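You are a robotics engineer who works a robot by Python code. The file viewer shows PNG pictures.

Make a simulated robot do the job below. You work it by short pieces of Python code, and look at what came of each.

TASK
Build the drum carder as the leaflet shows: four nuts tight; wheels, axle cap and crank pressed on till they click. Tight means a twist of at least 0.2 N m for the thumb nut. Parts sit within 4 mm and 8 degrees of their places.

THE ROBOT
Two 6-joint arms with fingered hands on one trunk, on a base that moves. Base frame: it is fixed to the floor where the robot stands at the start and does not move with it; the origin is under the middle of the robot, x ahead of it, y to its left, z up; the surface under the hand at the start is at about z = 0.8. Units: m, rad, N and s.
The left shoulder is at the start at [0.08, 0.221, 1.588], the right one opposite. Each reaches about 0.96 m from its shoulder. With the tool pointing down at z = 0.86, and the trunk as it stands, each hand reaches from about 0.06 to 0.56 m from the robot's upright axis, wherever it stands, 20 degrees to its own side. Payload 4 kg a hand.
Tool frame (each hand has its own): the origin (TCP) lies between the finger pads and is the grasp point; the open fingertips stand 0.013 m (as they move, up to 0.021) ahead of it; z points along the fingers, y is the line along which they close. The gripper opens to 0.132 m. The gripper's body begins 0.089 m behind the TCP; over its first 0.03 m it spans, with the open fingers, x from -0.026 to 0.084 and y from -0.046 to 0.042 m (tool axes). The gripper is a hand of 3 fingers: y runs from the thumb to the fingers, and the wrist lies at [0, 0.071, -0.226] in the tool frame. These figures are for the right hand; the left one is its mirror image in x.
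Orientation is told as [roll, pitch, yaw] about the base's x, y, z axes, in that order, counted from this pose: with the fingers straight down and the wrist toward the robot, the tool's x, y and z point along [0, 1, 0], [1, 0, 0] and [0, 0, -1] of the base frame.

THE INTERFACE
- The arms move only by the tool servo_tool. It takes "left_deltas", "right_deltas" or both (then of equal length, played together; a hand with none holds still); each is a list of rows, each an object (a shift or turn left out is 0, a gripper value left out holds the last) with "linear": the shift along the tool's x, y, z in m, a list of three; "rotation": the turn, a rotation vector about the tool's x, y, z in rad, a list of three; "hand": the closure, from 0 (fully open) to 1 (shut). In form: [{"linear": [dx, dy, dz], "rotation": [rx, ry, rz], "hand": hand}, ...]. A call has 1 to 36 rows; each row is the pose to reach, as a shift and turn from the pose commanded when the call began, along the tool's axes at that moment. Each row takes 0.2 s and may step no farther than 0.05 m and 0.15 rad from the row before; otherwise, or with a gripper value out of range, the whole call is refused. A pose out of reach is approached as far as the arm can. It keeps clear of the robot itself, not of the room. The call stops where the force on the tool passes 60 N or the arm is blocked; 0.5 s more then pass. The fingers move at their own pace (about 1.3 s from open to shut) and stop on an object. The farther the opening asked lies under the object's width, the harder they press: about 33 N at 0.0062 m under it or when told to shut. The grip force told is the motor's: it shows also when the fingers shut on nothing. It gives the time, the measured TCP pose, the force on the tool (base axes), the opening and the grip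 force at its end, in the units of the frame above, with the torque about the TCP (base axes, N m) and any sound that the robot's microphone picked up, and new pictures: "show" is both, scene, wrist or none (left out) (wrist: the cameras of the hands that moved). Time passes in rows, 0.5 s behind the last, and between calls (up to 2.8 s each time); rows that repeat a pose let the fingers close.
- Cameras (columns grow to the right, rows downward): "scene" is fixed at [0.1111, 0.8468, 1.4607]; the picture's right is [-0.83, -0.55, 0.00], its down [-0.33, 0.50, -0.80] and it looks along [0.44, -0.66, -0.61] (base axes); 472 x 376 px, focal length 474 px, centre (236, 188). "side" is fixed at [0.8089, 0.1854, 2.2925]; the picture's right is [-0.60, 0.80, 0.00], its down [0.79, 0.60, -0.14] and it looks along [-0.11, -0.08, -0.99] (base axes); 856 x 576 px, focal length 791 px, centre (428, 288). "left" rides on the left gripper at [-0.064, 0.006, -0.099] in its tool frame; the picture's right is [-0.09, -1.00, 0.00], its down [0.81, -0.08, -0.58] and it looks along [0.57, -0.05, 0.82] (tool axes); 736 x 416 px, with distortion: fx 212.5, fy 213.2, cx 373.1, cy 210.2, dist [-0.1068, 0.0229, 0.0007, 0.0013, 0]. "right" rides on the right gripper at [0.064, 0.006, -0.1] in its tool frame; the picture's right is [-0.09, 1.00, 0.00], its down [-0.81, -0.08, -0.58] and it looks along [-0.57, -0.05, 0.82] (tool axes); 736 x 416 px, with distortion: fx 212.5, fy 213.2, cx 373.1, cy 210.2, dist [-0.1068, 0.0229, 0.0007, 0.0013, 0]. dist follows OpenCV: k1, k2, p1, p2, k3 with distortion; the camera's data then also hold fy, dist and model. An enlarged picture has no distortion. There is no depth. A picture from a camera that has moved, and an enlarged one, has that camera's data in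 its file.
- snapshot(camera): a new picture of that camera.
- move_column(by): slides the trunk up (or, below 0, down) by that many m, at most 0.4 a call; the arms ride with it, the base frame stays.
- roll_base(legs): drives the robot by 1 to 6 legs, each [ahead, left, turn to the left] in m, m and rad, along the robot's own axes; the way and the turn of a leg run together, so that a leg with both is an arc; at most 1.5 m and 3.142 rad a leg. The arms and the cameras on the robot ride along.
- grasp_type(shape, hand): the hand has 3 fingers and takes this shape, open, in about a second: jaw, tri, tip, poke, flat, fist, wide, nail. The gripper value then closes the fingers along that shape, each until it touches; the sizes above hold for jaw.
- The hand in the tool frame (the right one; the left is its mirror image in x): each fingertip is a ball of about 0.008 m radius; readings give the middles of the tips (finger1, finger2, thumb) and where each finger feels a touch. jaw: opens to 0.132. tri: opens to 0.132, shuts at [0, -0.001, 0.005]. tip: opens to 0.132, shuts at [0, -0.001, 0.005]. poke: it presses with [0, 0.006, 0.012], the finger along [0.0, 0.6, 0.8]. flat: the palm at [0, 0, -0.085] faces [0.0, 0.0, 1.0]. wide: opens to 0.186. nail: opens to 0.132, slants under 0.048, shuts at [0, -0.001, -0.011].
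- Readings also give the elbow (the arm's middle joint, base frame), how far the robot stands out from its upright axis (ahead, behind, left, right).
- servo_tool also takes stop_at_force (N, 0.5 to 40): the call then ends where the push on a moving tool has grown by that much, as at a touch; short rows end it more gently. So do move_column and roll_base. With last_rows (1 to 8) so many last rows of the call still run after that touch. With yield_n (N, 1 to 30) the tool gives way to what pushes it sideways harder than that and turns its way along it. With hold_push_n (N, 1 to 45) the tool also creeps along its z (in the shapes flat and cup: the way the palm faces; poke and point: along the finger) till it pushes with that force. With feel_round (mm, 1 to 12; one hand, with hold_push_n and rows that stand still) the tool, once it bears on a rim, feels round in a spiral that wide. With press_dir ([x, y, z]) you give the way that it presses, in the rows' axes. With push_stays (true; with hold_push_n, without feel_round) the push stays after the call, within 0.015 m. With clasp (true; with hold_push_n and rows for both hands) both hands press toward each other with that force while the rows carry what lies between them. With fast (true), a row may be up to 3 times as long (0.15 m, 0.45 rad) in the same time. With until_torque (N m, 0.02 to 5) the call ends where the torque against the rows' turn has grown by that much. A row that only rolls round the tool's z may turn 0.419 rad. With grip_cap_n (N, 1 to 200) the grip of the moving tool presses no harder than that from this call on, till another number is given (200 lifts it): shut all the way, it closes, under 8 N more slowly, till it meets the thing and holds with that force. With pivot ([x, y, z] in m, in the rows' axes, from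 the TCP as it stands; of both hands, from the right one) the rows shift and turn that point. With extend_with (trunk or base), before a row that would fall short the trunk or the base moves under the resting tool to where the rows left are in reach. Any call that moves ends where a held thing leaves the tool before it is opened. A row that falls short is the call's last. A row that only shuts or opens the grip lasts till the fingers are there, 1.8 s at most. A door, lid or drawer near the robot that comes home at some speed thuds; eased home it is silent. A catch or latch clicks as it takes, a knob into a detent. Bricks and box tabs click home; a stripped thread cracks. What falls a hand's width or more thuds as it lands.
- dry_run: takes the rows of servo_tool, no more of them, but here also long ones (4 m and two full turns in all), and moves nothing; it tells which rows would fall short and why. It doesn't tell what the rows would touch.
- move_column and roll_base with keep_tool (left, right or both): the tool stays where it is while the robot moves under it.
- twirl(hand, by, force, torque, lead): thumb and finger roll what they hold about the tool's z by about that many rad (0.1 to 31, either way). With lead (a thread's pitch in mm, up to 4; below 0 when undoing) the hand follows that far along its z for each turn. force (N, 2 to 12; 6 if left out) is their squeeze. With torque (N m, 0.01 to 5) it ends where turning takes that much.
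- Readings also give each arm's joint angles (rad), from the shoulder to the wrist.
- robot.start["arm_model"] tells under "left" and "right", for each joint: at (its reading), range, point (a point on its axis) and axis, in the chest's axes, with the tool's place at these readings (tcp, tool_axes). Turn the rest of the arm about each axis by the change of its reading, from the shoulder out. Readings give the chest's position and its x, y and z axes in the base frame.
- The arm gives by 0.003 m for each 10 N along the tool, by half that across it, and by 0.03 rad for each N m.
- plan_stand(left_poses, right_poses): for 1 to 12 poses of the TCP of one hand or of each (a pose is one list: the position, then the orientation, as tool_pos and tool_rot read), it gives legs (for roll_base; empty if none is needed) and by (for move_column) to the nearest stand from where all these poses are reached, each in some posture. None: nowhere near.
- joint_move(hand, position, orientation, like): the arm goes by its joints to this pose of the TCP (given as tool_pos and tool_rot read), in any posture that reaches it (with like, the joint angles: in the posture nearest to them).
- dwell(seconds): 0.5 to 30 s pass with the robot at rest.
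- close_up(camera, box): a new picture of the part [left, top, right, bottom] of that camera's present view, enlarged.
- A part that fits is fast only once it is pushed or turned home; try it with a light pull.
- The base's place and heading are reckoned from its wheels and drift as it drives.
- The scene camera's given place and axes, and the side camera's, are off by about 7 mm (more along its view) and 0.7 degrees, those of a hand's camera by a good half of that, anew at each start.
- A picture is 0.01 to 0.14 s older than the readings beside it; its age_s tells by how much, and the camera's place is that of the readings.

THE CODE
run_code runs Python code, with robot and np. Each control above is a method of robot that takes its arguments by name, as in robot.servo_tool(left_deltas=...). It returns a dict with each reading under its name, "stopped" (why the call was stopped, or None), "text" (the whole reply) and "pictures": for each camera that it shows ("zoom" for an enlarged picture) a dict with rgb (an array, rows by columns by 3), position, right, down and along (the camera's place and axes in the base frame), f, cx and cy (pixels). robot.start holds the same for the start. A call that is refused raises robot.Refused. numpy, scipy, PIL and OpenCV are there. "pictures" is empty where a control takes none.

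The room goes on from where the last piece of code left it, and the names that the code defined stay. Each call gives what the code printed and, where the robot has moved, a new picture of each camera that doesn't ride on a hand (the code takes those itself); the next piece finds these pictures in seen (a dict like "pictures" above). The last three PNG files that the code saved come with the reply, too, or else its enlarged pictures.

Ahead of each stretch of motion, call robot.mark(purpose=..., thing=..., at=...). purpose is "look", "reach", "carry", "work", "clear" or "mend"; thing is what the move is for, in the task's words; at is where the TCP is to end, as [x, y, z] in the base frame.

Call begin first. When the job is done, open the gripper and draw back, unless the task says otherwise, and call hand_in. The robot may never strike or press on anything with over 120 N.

Request:
begin()

```text
The code runs in /workdir/runs/start0.
time_s: 0.0
left_tool_pos: [0.7292, 0.2209, 1.0569]
left_tool_rot: [0.0, -0.498, 0.0]
left_force: [1.2, 0.1, 0.0]
left_torque: [-0.01, 0.02, 0.0]
left_grip_width: 0.132
left_gripper_force: 0.1
left_shape: jaw
left_fingertips: [[-0.0119, 0.0741, 0.0054], [0.0122, 0.0745, 0.0059], [0.0, -0.0749, 0.0045]]
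left_joint angles: [0.0, 0.639, 0.0, 0.99, 0.0, -1.826, 0.0]
left_elbow: [0.3338, 0.2201, 1.3097]
right_tool_pos: [0.6494, -0.2109, 1.0298]
right_tool_rot: [0.001, 0.001, 0.0]
right_force: [0.8, 0.1, 0.0]
right_torque: [0.02, -0.02, -0.02]
right_grip_width: 0.132
right_gripper_force: 0.0
right_shape: jaw
right_fingertips: [[0.012, 0.0734, 0.0047], [-0.012, 0.0741, 0.0052], [-0.0004, -0.0749, 0.0041]]
right_joint angles: [-0.016, 0.878, 0.0, 0.45, 0.012, -2.025, 0.017]
right_elbow: [0.3911, -0.2164, 1.3768]
trunk travel left (down, up): [-0.84, 0.0]
robot x, y, heading: [0.0007, -0.001, 0.002]
stands out: [0.807, 0.29, 0.293, 0.294]
chest position: [0.0054, 0.0002, 1.5877]
chest axes: [[1.0, 0.0, -0.0038], [0.0, 1.0, 0.0], [0.0038, 0.0, 1.0]]
at 0 s; pictures: scene, side
```

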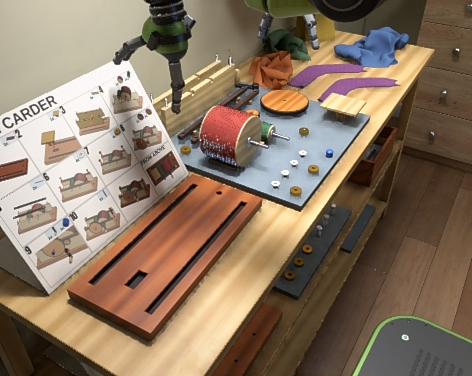

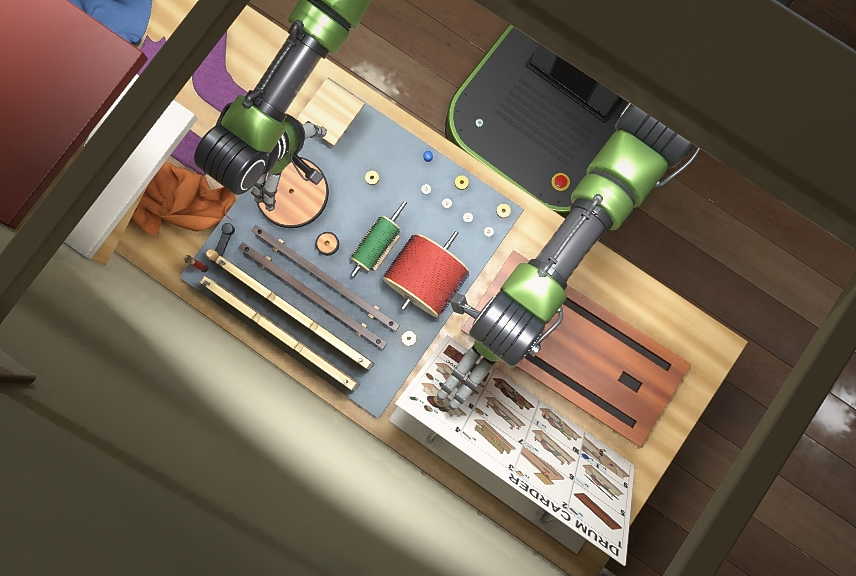

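```python
from PIL import Image
import cv2, json
print(robot.start.keys())
print(robot.start['arm_model'])
for k,v in robot.start['pictures'].items():
    print(k,{a:b for a,b in v.items() if a!='rgb'})
def save(p,name,scale=1):
    im=Image.fromarray(p['rgb'] if isinstance(p,dict) else p)
    if scale!=1: im=im.resize((int(im.width*scale),int(im.height*scale)),Image.LANCZOS)
    im.save(name)
r=robot.close_up(camera='scene',box=[0,55,195,300])
print(r['text'])
z=r['pictures']['zoom']; print(z['rgb'].shape)
save(z,'a.png')
r=robot.close_up(camera='side',box=[385,330,645,570])
z=r['pictures']['zoom']; print(z['rgb'].shape)
save(z['rgb'][::-1,::-1].copy(),'b.png')
```

```text
dict_keys(['stopped', 'text', 'time_s', 'left_tool_pos', 'left_tool_rot', 'left_force', 'left_torque', 'left_grip_width', 'left_gripper_force', 'left_shape', 'left_fingertips', 'left_joint angles', 'left_elbow', 'right_tool_pos', 'right_tool_rot', 'right_force', 'right_torque', 'right_grip_width', 'right_gripper_force', 'right_shape', 'right_fingertips', 'right_joint angles', 'right_elbow', 'trunk travel left (down, up)', 'robot x, y, heading', 'stands out', 'chest position', 'chest axes', 'pictures', 'arm_model'])
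{'left': {'at': [0.0, 0.63914, 0.0, 0.99047, 0.0, -1.82509, -0.00017], 'range': [[-1.8675, 1.8675], [-1.15192, 2.16421], [0.0, 0.0], [0.03491, 2.56563], [-2.86234, 2.86234], [-2.00713, 2.00713], [-3.00197, 3.00197]], 'point': [[0.0735, 0.2208, 0.104], [0.0739, 0.2208, 0.0004], [0.1414, 0.2208, -0.0896], [0.3291, 0.2208, -0.2769], [0.4407, 0.2208, -0.3079], [0.6728, 0.2208, -0.2934], [0.6595, 0.2208, -0.3621]], 'axis': [[-0.0038, 0.0, 1.0], [0.0, -1.0, 0.0], [0.0, 0.0, 0.0], [0.0, -1.0, 0.0], [-0.998, 0.0, -0.0626], [0.0, -1.0, -0.0001], [0.1905, -0.0001, 0.9817]], 'slides': [False, False, False, False, False, False, False], 'tcp': [0.7205, 0.2208, -0.525], 'tool_axes': [[0.0001, 1.0, 0.0001], [0.8744, -0.0002, 0.4851], [0.4851, 0.0, -0.8744]]}, 'right': {'at': [-0.01606, 0.87738, 0.0, 0.45117, 0.01152, -2.02493, 0.01728], 'range': [[-1.8675, 1.8675], [-1.15192, 2.16421], [0.0, 0.0], [0.03491, 2.56563], [-2.86234, 2.86234], [-2.00713, 2.00713], [-3.00197, 3.00197]], 'point': [[0.0735, -0.2209, 0.104], [0.0739, -0.2209, 0.0004], [0.1607, -0.2195, -0.0711], [0.3873, -0.2159, -0.2089], [0.4847, -0.2143, -0.2716], [0.7107, -0.2107, -0.3265], [0.666, -0.2107, -0.3804]], 'axis': [[0.0038, 0.0, -1.0], [0.016, -0.9999, 0.0], [0.0, 0.0, 0.0], [0.016, -0.9999, 0.0], [0.9716, 0.0156, -0.2362], [0.0133, -0.9998, -0.0111], [-0.6386, 0.0001, -0.7695]], 'slides': [False, False, False, False, False, False, False], 'tcp': [0.6412, -0.2106, -0.5525], 'tool_axes': [[0.0, 1.0, 0.0001], [1.0, 0.0, 0.0054], [0.0054, 0.0001, -1.0]]}}
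scene {'position': array([0.1111, 0.8468, 1.4607]), 'right': array([-0.8341, -0.5516,  0.    ]), 'down': array([-0.3339,  0.5049, -0.796 ]), 'along': array([ 0.4391, -0.6639, -0.6053]), 'f': 473.7, 'cx': 236.0, 'cy': 188.0, 'age_s': 0.093}
right {'position': array([ 0.6551, -0.1482,  1.1285]), 'right': array([ 0.9959, -0.0908, -0.0027]), 'down': array([-0.0727, -0.815 ,  0.5749]), 'along': array([-0.0544, -0.5724, -0.8182]), 'f': 212.5, 'cx': 373.1, 'cy': 210.2, 'fy': 213.2, 'dist': array([-0.1068,  0.0229,  0.0007,  0.0013,  0.    ]), 'model': 'radial', 'age_s': 0.026}
left {'position': array([0.686 , 0.1574, 1.1465]), 'right': array([-0.8736, -0.0933, -0.4776]), 'down': array([-0.3433,  0.8138,  0.469 ]), 'along': array([ 0.3449,  0.5737, -0.7429]), 'f': 212.5, 'cx': 373.1, 'cy': 210.2, 'fy': 213.2, 'dist': array([-0.1068,  0.0229,  0.0007,  0.0013,  0.    ]), 'model': 'radial', 'age_s': 0.022}
side {'position': array([0.8089, 0.1854, 2.2925]), 'right': array([-0.6017,  0.7988,  0.    ]), 'down': array([ 0.7911,  0.5959, -0.1381]), 'along': array([-0.1103, -0.0831, -0.9904]), 'f': 791.3, 'cx': 428.0, 'cy': 288.0, 'age_s': 0.054}
1.53 times; it has an f, cx and cy of its own
(376, 472, 3)
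(576, 856, 3)
at 0 s; pictures: a.png, b.png
```

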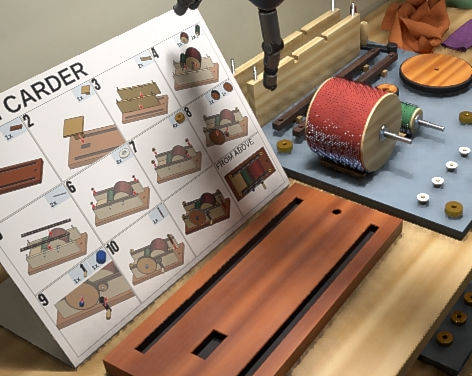

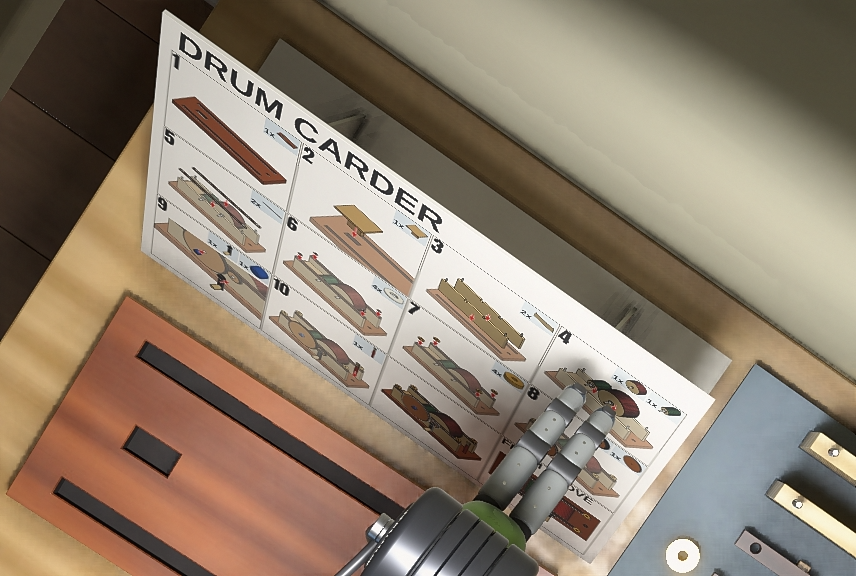

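```python
r=robot.snapshot(camera='left'); save(r['pictures']['left'],'a.png',1.5)
r=robot.snapshot(camera='right'); save(r['pictures']['right'],'b.png',1.5)
def mosaic(cam,box,zoom=6):
    W,H={'scene':(472,376),'side':(856,576),'left':(736,416),'right':(736,416)}[cam]
    l,t,rr,b=box
    w,h=W/zoom,H/zoom
    out=[]
    for y in np.arange(t,b,h*0.9):
        for x in np.arange(l,rr,w*0.9):
            x0=min(max(x,0),W-w); y0=min(max(y,0),H-h)
            z=robot.close_up(camera=cam,box=[float(x0),float(y0),float(x0+w),float(y0+h)])['pictures']['zoom']
            out.append(z)
    return out
zs=mosaic('scene',[0,55,195,300])
print(len(zs),{a:b for a,b in zs[0].items() if a!='rgb'},{a:b for a,b in zs[3].items() if a!='rgb'})
```

```text
15 {'position': array([0.1111, 0.8468, 1.4607]), 'right': array([-0.8341, -0.5516,  0.    ]), 'down': array([-0.3339,  0.5049, -0.796 ]), 'along': array([ 0.4391, -0.6639, -0.6053]), 'f': 2841.0, 'cx': 1415.2, 'cy': 797.6, 'age_s': 0.093} {'position': array([0.1111, 0.8468, 1.4607]), 'right': array([-0.8341, -0.5516,  0.    ]), 'down': array([-0.3339,  0.5049, -0.796 ]), 'along': array([ 0.4391, -0.6639, -0.6053]), 'f': 2841.0, 'cx': 1415.2, 'cy': 459.4, 'age_s': 0.093}
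at 0 s; pictures: a.png, b.png
```

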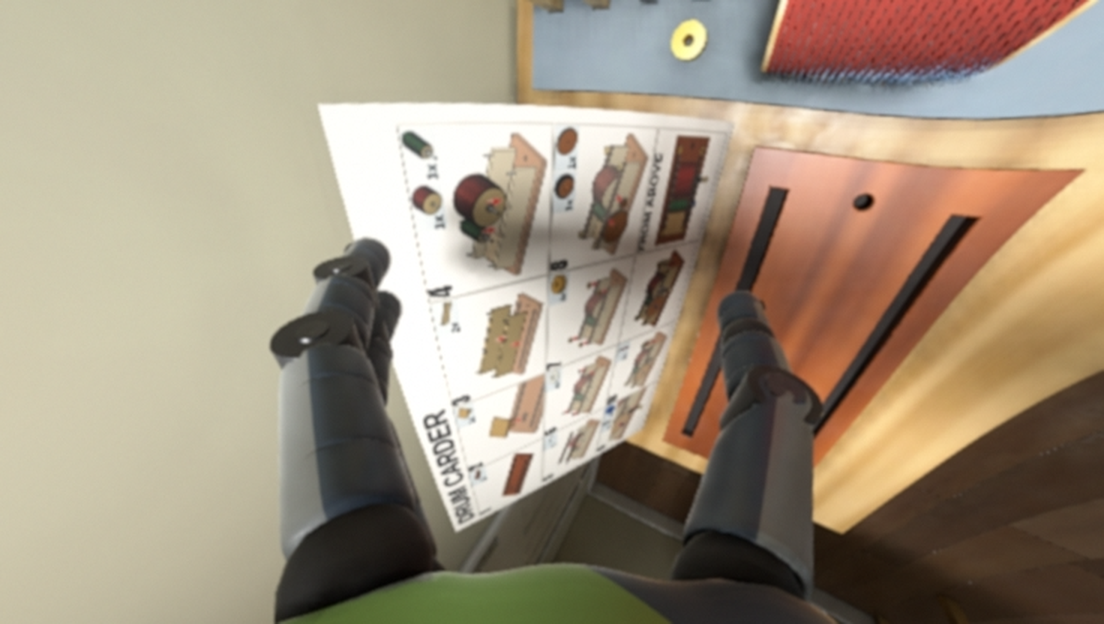

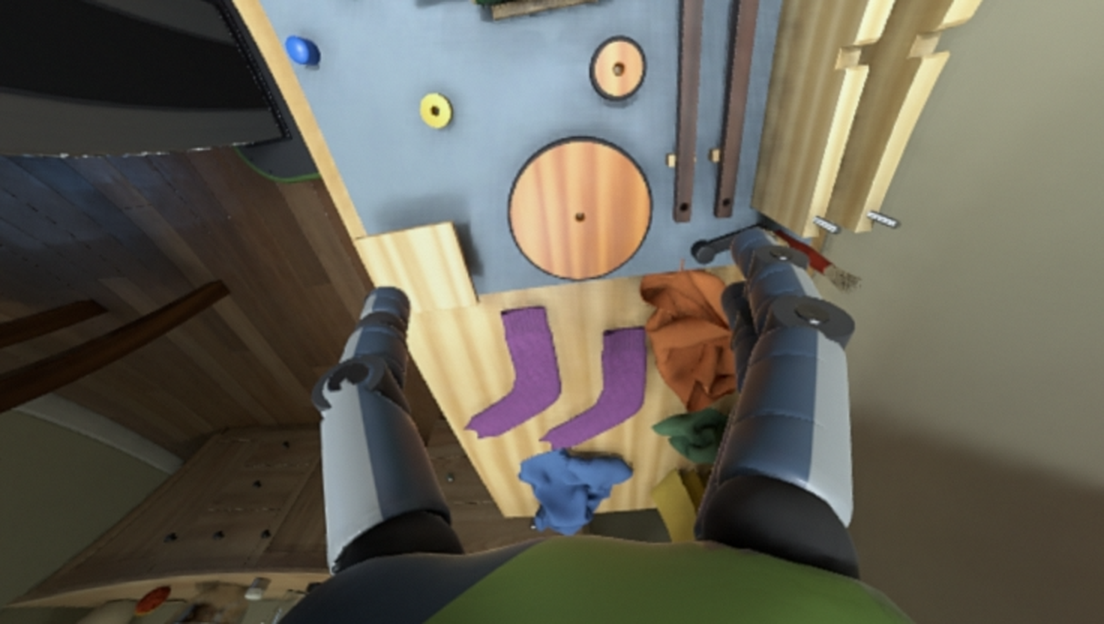

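```python
def proj(p,X):
    X=np.asarray(X,float); d=X-p['position']
    x=d@p['right']; y=d@p['down']; z=d@p['along']
    a=x/z; b=y/z
    if 'dist' in p and p['dist'] is not None:
        k1,k2,p1,p2,k3=p['dist']; r2=a*a+b*b
        f=1+k1*r2+k2*r2*r2+k3*r2**3
        a,b=a*f+2*p1*a*b+p2*(r2+2*a*a), b*f+p1*(r2+2*b*b)+2*p2*a*b
    return np.stack([p['cx']+p['f']*a,p['cy']+p.get('fy',p['f'])*b],-1)
def ray(p,u,v):
    a=(u-p['cx'])/p['f']; b=(v-p['cy'])/p.get('fy',p['f'])
    if 'dist' in p and p['dist'] is not None:
        K=np.array([[p['f'],0,p['cx']],[0,p.get('fy',p['f']),p['cy']],[0,0,1]])
        a,b=cv2.undistortPointsIter(np.array([[[u,v]]],float),K,np.array(p['dist'],float),None,None,(3,100,1e-9))[0,0] if hasattr(cv2,'undistortPointsIter') else cv2.undistortPoints(np.array([[[u,v]]],float),K,np.array(p['dist'],float))[0,0]
    d=a*p['right']+b*p['down']+p['along']
    return d/np.linalg.norm(d)
def onz(p,u,v,z):
    d=ray(p,u,v); return p['position']+d*(z-p['position'][2])/d[2]
def tri(obs):
    A=np.zeros((3,3));b=np.zeros(3)
    for p,u,v in obs:
        d=ray(p,u,v);M=np.eye(3)-np.outer(d,d);A+=M;b+=M@p['position']
    X=np.linalg.solve(A,b)
    return X,[float(np.linalg.norm(np.cross(X-p['position'],ray(p,u,v)))) for p,u,v in obs]
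def stitch(zs,base,box,s=6):
    l,t,rr,b=box
    W=int((rr-l)*s);H=int((b-t)*s)
    out=np.zeros((H,W,3),np.uint8)
    P=dict(base); P.pop('dist',None); P.pop('fy',None); P['f']=base['f']*s; P['cx']=(base['cx']-l)*s; P['cy']=(base['cy']-t)*s
    uu,vv=np.meshgrid(np.arange(W)+.5,np.arange(H)+.5)
    D=((uu-P['cx'])/P['f'])[...,None]*P['right']+((vv-P['cy'])/P['f'])[...,None]*P['down']+P['along']
    for z in zs:
        uv=proj(z,D+z['position'])-.5
        h,w=z['rgb'].shape[:2]
        m=(uv[...,0]>=0)&(uv[...,0]<=w-1)&(uv[...,1]>=0)&(uv[...,1]<=h-1)
        im=cv2.remap(z['rgb'],uv[...,0].astype(np.float32),uv[...,1].astype(np.float32),cv2.INTER_LINEAR)
        out[m]=im[m]
    P['rgb']=out
    return P
S0=robot.start['pictures']['scene']; D0=robot.start['pictures']['side']
Ps=stitch(zs,S0,[0,55,195,300]); save(Ps,'a.png')
zd=mosaic('side',[385,330,645,570]); Pd=stitch(zd,D0,[385,330,645,570]); save(Pd['rgb'][::-1,::-1].copy(),'b.png')
```

```text
at 0 s; pictures: a.png, b.png
```

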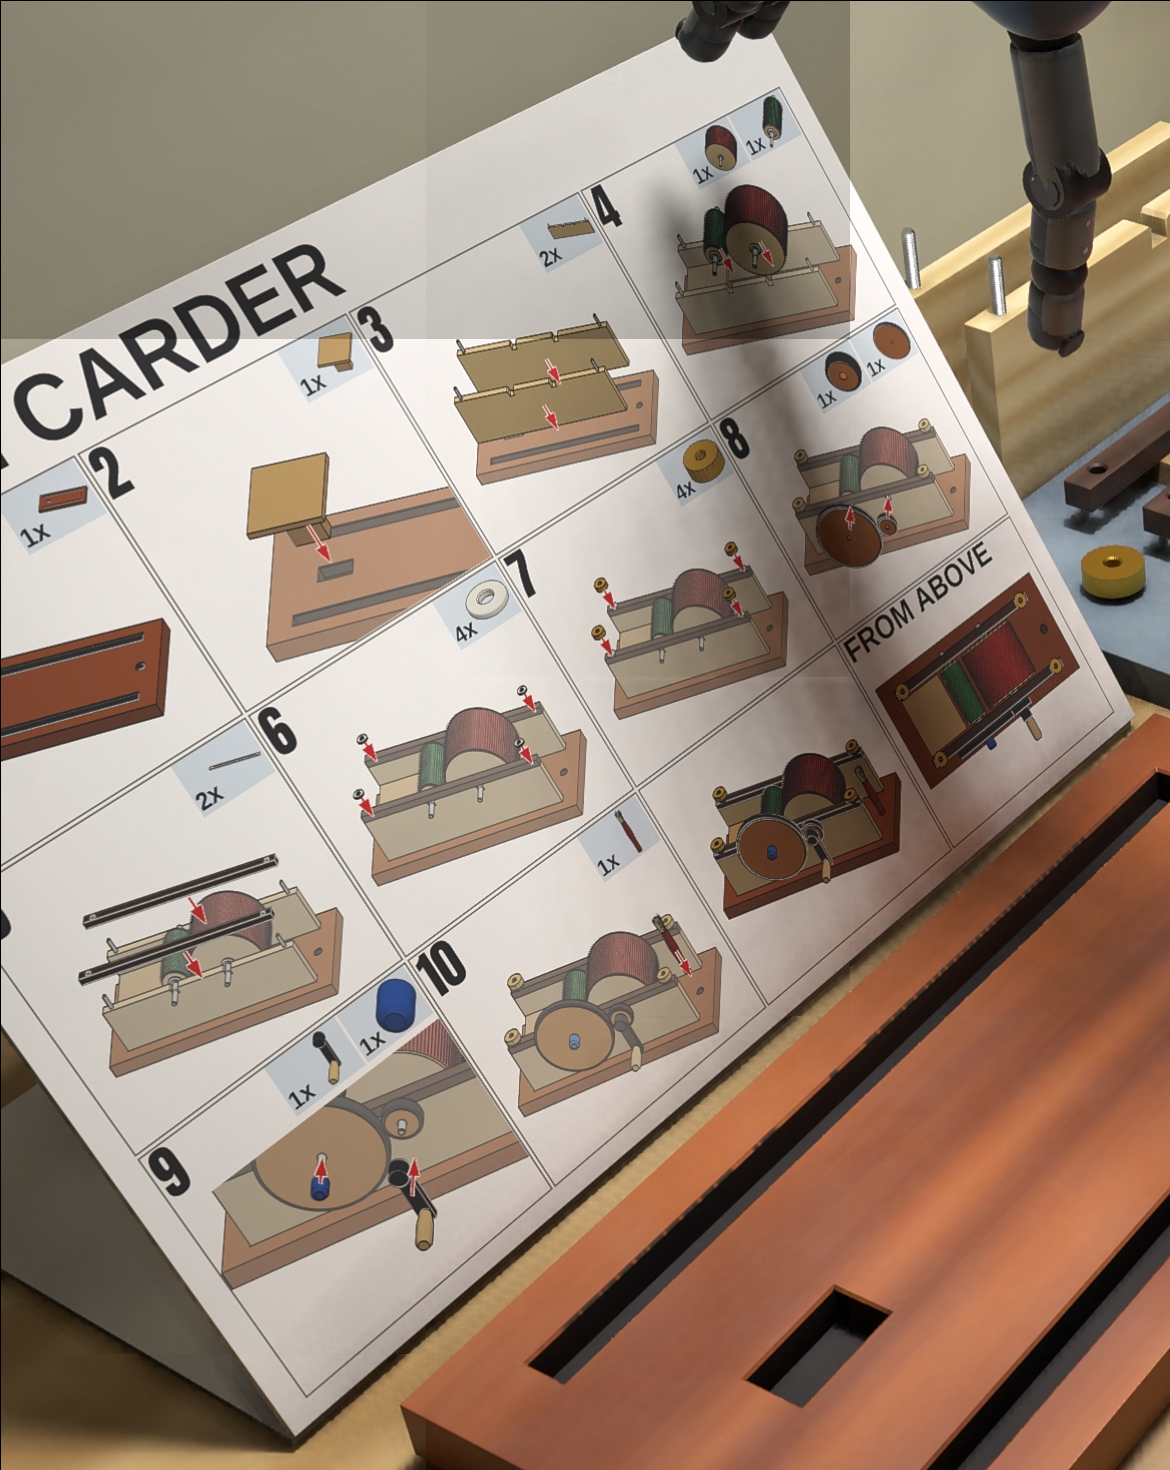

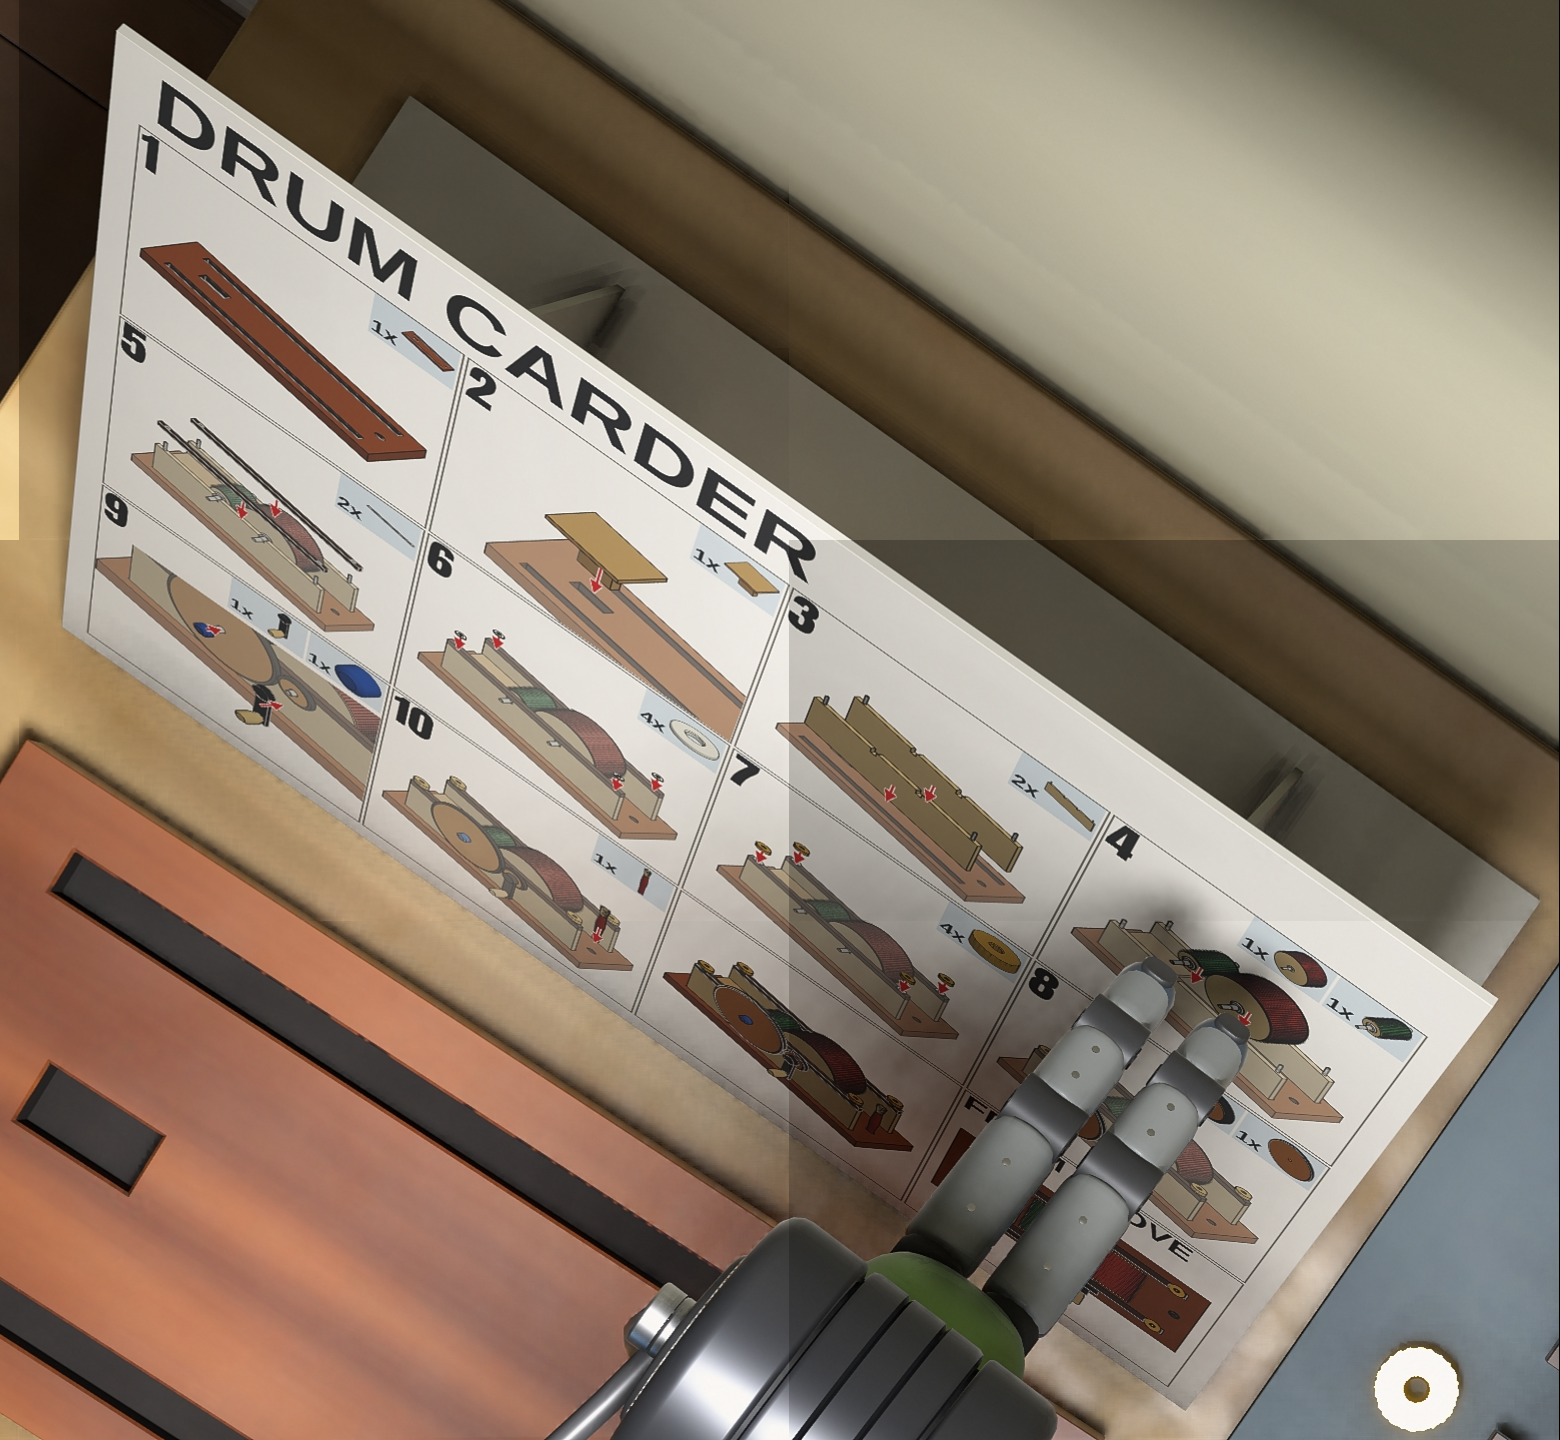

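```python
# leaflet rectification by panel-grid corners in scene mosaic
src=np.float32([[305,1397],[1113,712],[779,88],[78,455]])
dst=np.float32([[0,1350],[2000,1350],[2000,0],[500,0]])
Hm=cv2.getPerspectiveTransform(src,dst)
L=cv2.warpPerspective(Ps['rgb'],Hm,(2000,1400),flags=cv2.INTER_CUBIC)
save(L,'a.png')
zd2=mosaic('side',[170,70,530,420]); Pd2=stitch(zd2,D0,[170,70,530,420]); 
zs2=mosaic('scene',[140,40,380,230]); Ps2=stitch(zs2,S0,[140,40,380,230]); save(Ps2,'c.png')
def ortho(P,x0,x1,y0,y1,z,res=0.0005,grid=0.05):
    # image: up=+x, left=+y
    xs=np.arange(x1,x0,-res); ys=np.arange(y1,y0,-res)
    YY,XX=np.meshgrid(ys,xs)
    uv=proj(P,np.stack([XX,YY,np.full_like(XX,z)],-1))-.5
    im=cv2.remap(P['rgb'],uv[...,0].astype(np.float32),uv[...,1].astype(np.float32),cv2.INTER_LINEAR)
    if grid:
        for x in np.arange(np.ceil(x0/grid)*grid,x1,grid):
            r_=int(round((x1-x)/res)); cv2.line(im,(0,r_),(12,r_),(255,255,0),1); cv2.putText(im,'%.2f'%x,(14,r_+4),0,0.45,(255,255,0),1)
            for y in np.arange(np.ceil(y0/grid)*grid,y1,grid):
                c_=int(round((y1-y)/res)); cv2.drawMarker(im,(c_,r_),(0,255,255),cv2.MARKER_CROSS,7,1)
        for y in np.arange(np.ceil(y0/grid)*grid,y1,grid):
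            c_=int(round((y1-y)/res)); cv2.line(im,(c_,0),(c_,12),(255,255,0),1); cv2.putText(im,'%.2f'%y,(c_-16,26),0,0.45,(255,255,0),1)
    return im
save(ortho(Pd2,0.33,0.95,-0.42,0.18,0.81,res=0.0004),'b.png')
```

```text
at 0 s; pictures: a.png, c.png, b.png
```

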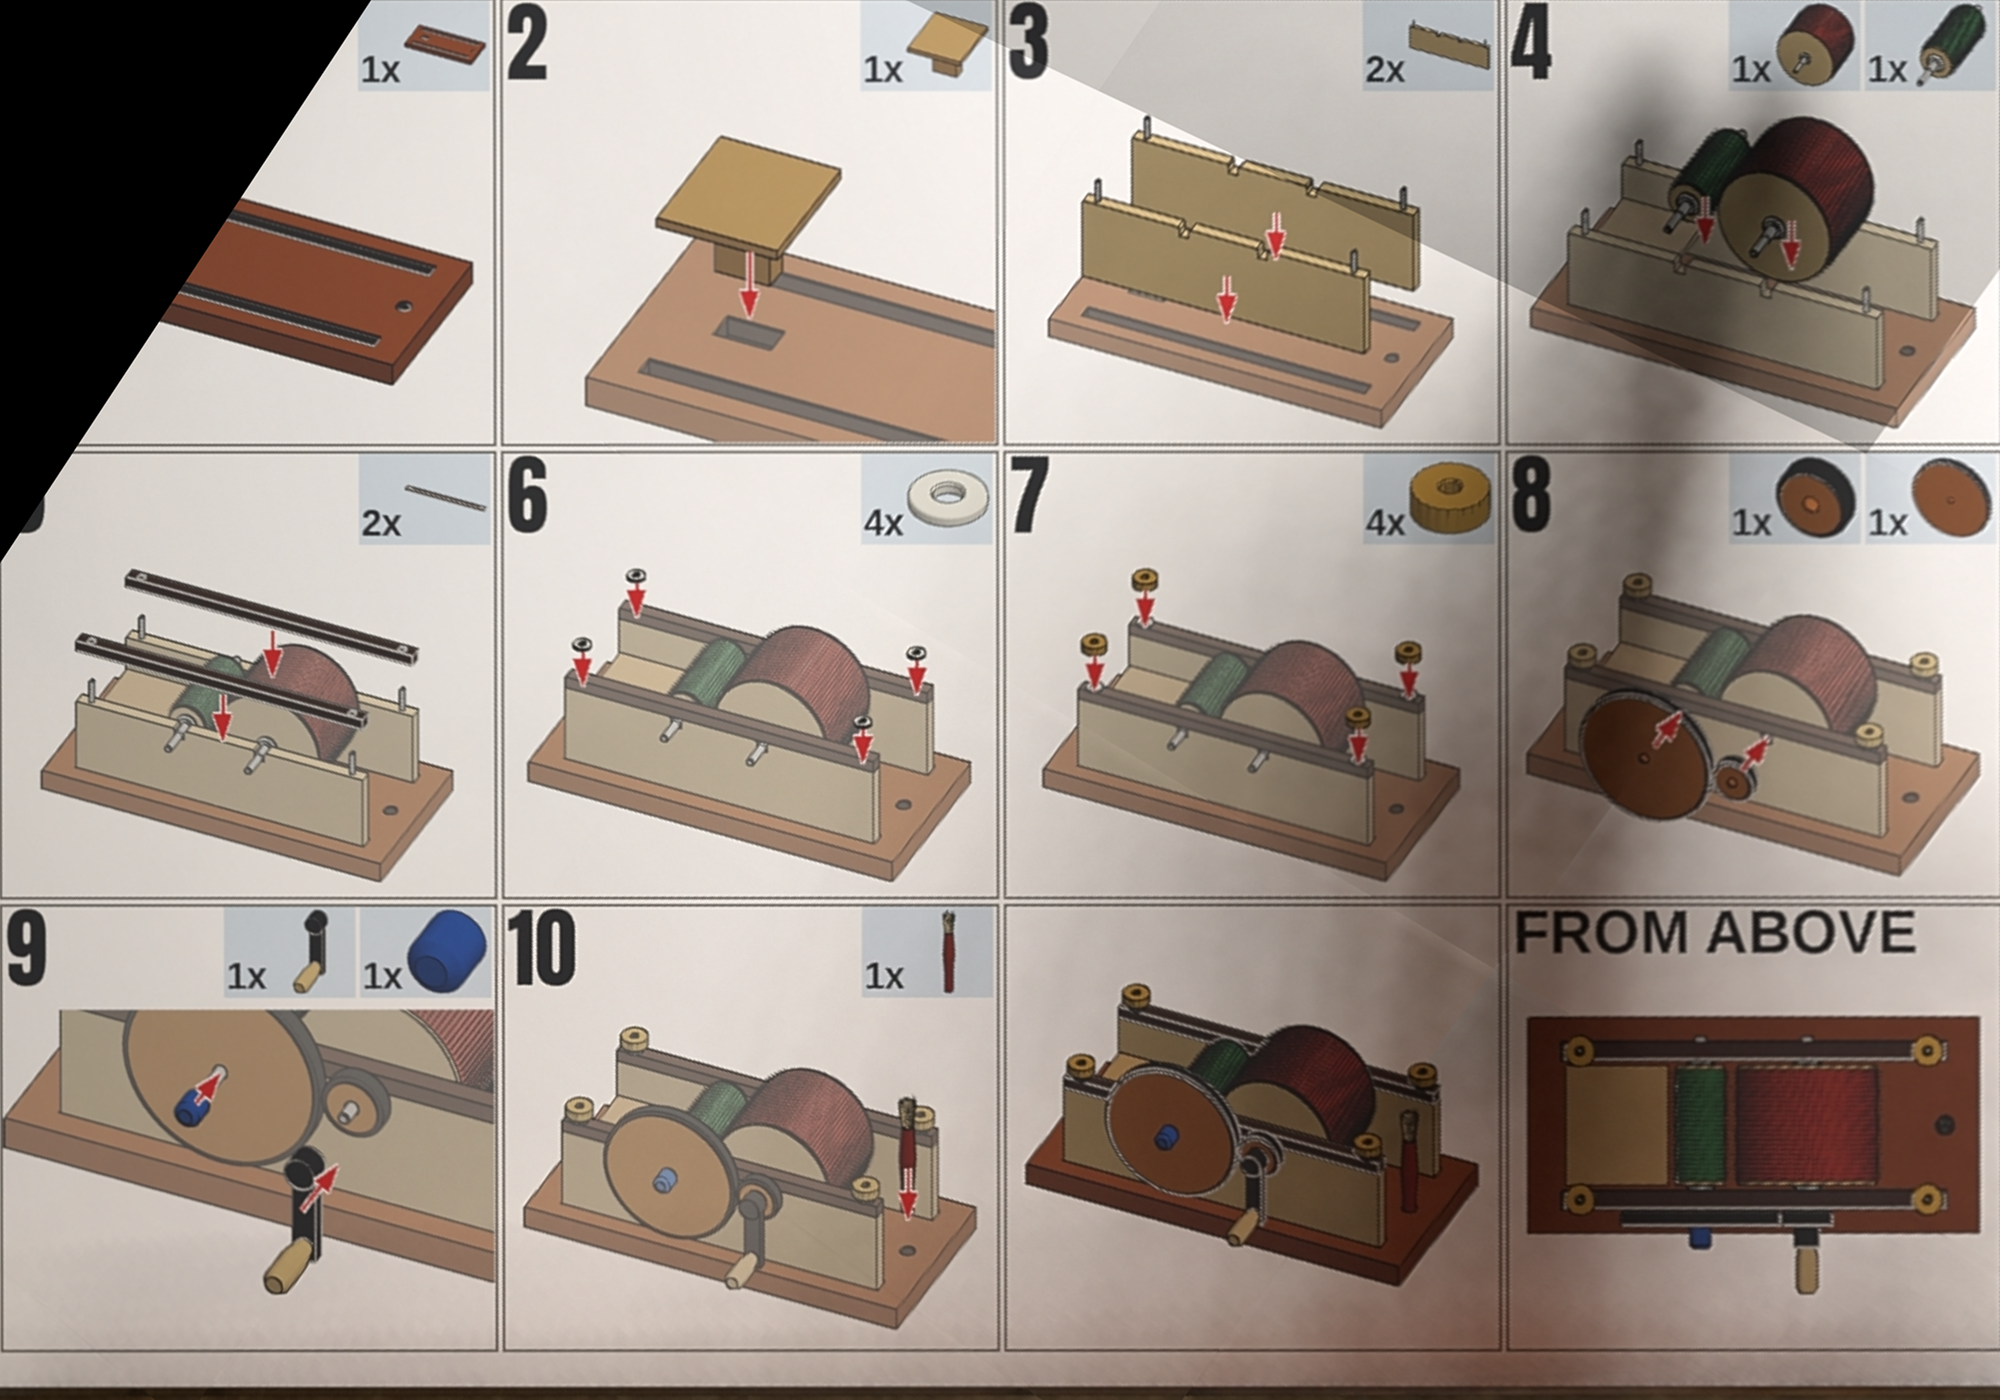

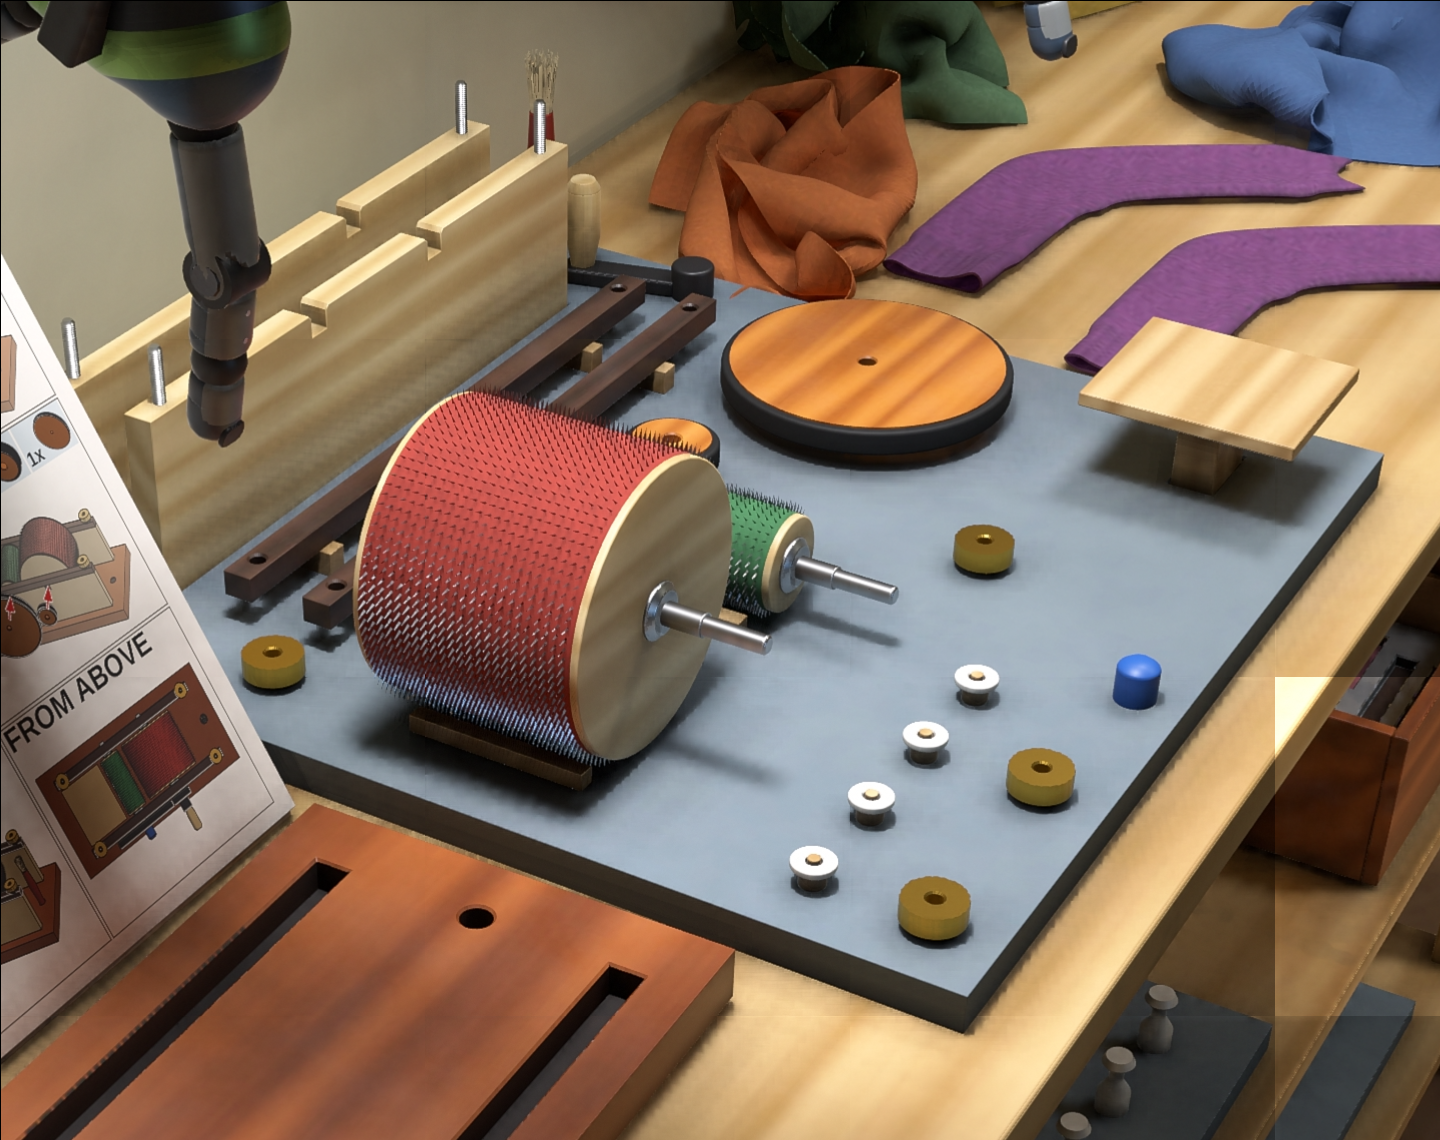

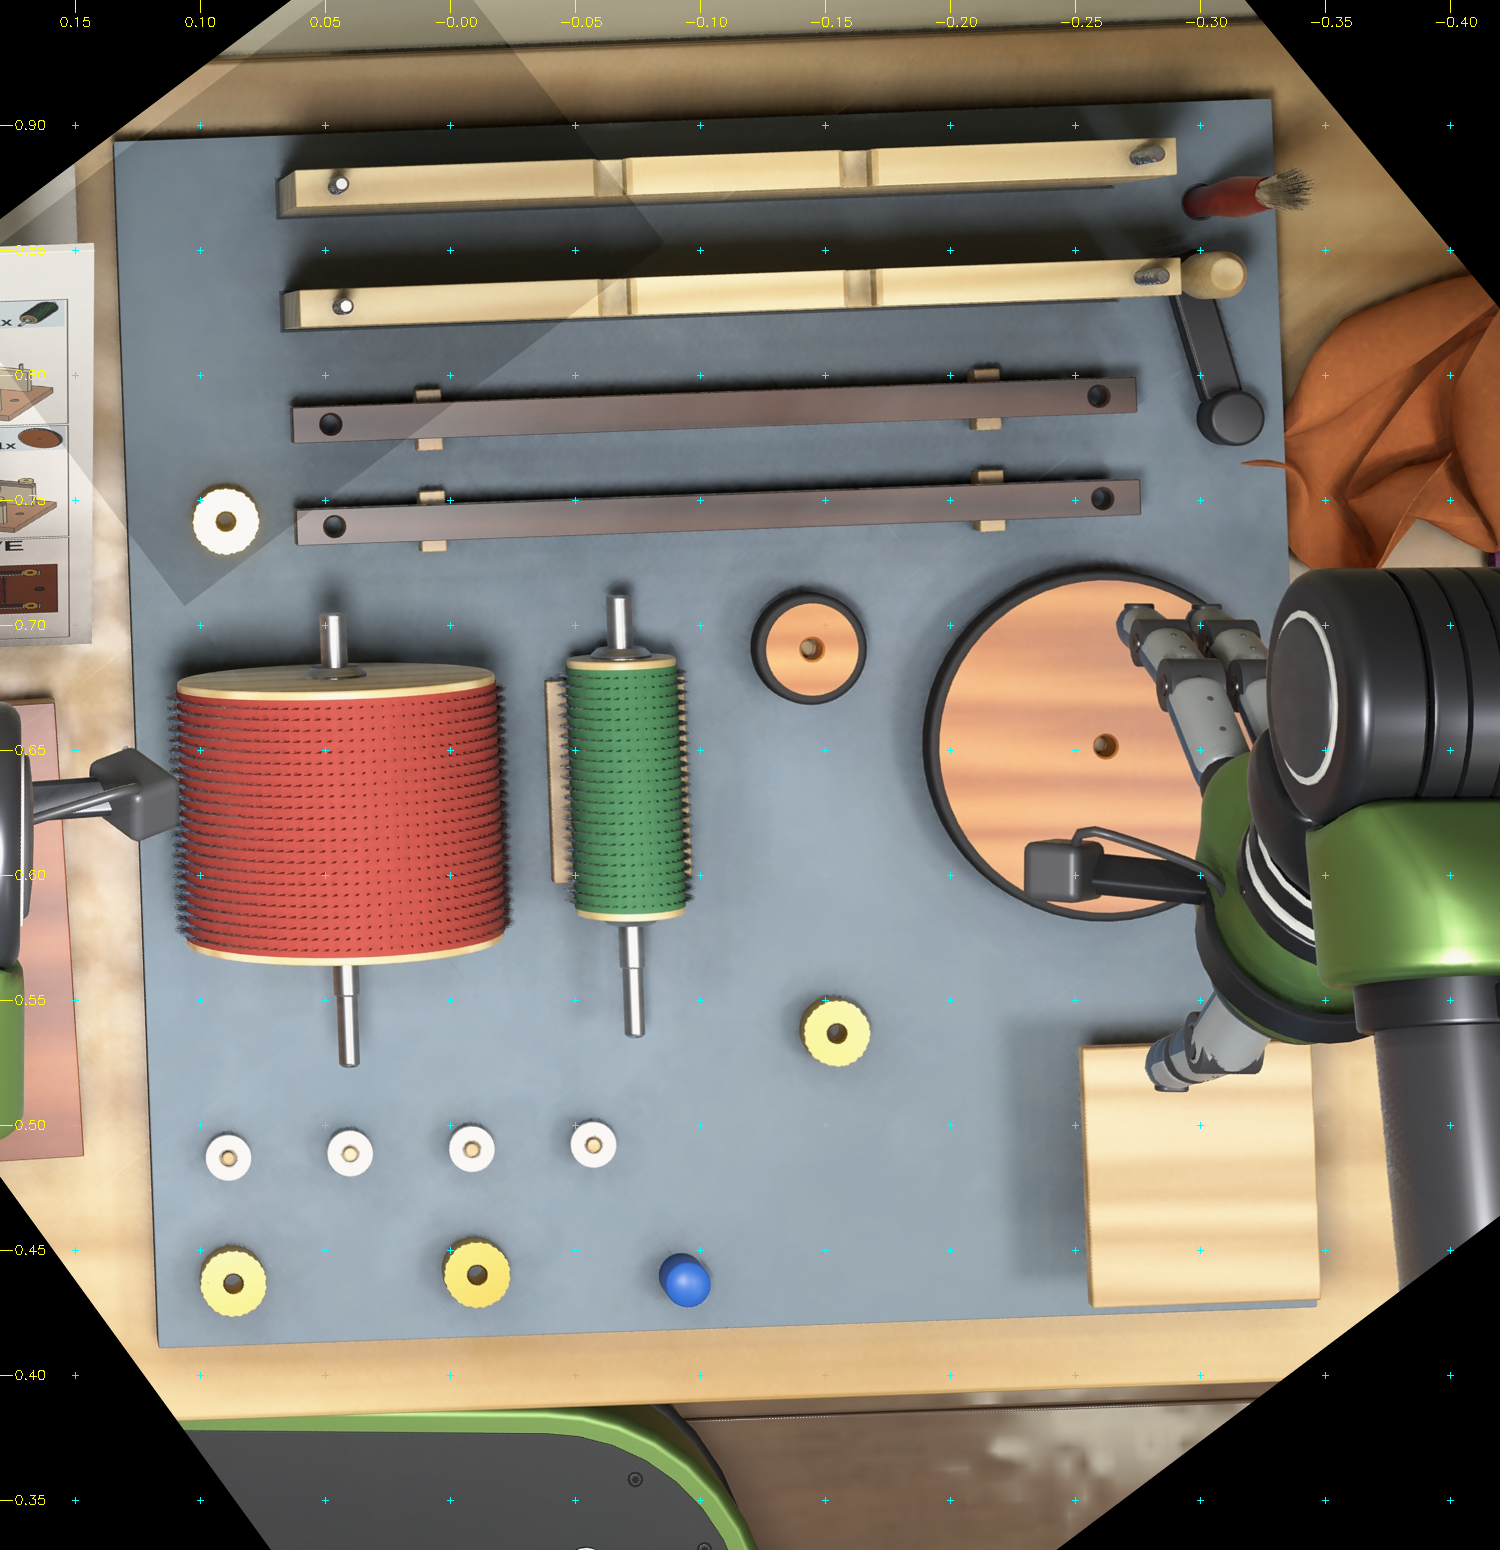

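```python
zd3=mosaic('side',[450,230,760,460]); Pd3=stitch(zd3,D0,[450,230,760,460])
save(ortho(Pd3,0.35,0.75,0.1,0.66,0.825,res=0.0004),'a.png')
zs3=mosaic('scene',[50,160,290,360]); Ps3=stitch(zs3,S0,[50,160,290,360]); save(Ps3,'b.png')
save(ortho(D0,-0.4,1.3,-1.0,1.0,0.80,res=0.0015,grid=0.1),'c.png')
```

```text
at 0 s; pictures: a.png, b.png, c.png
```

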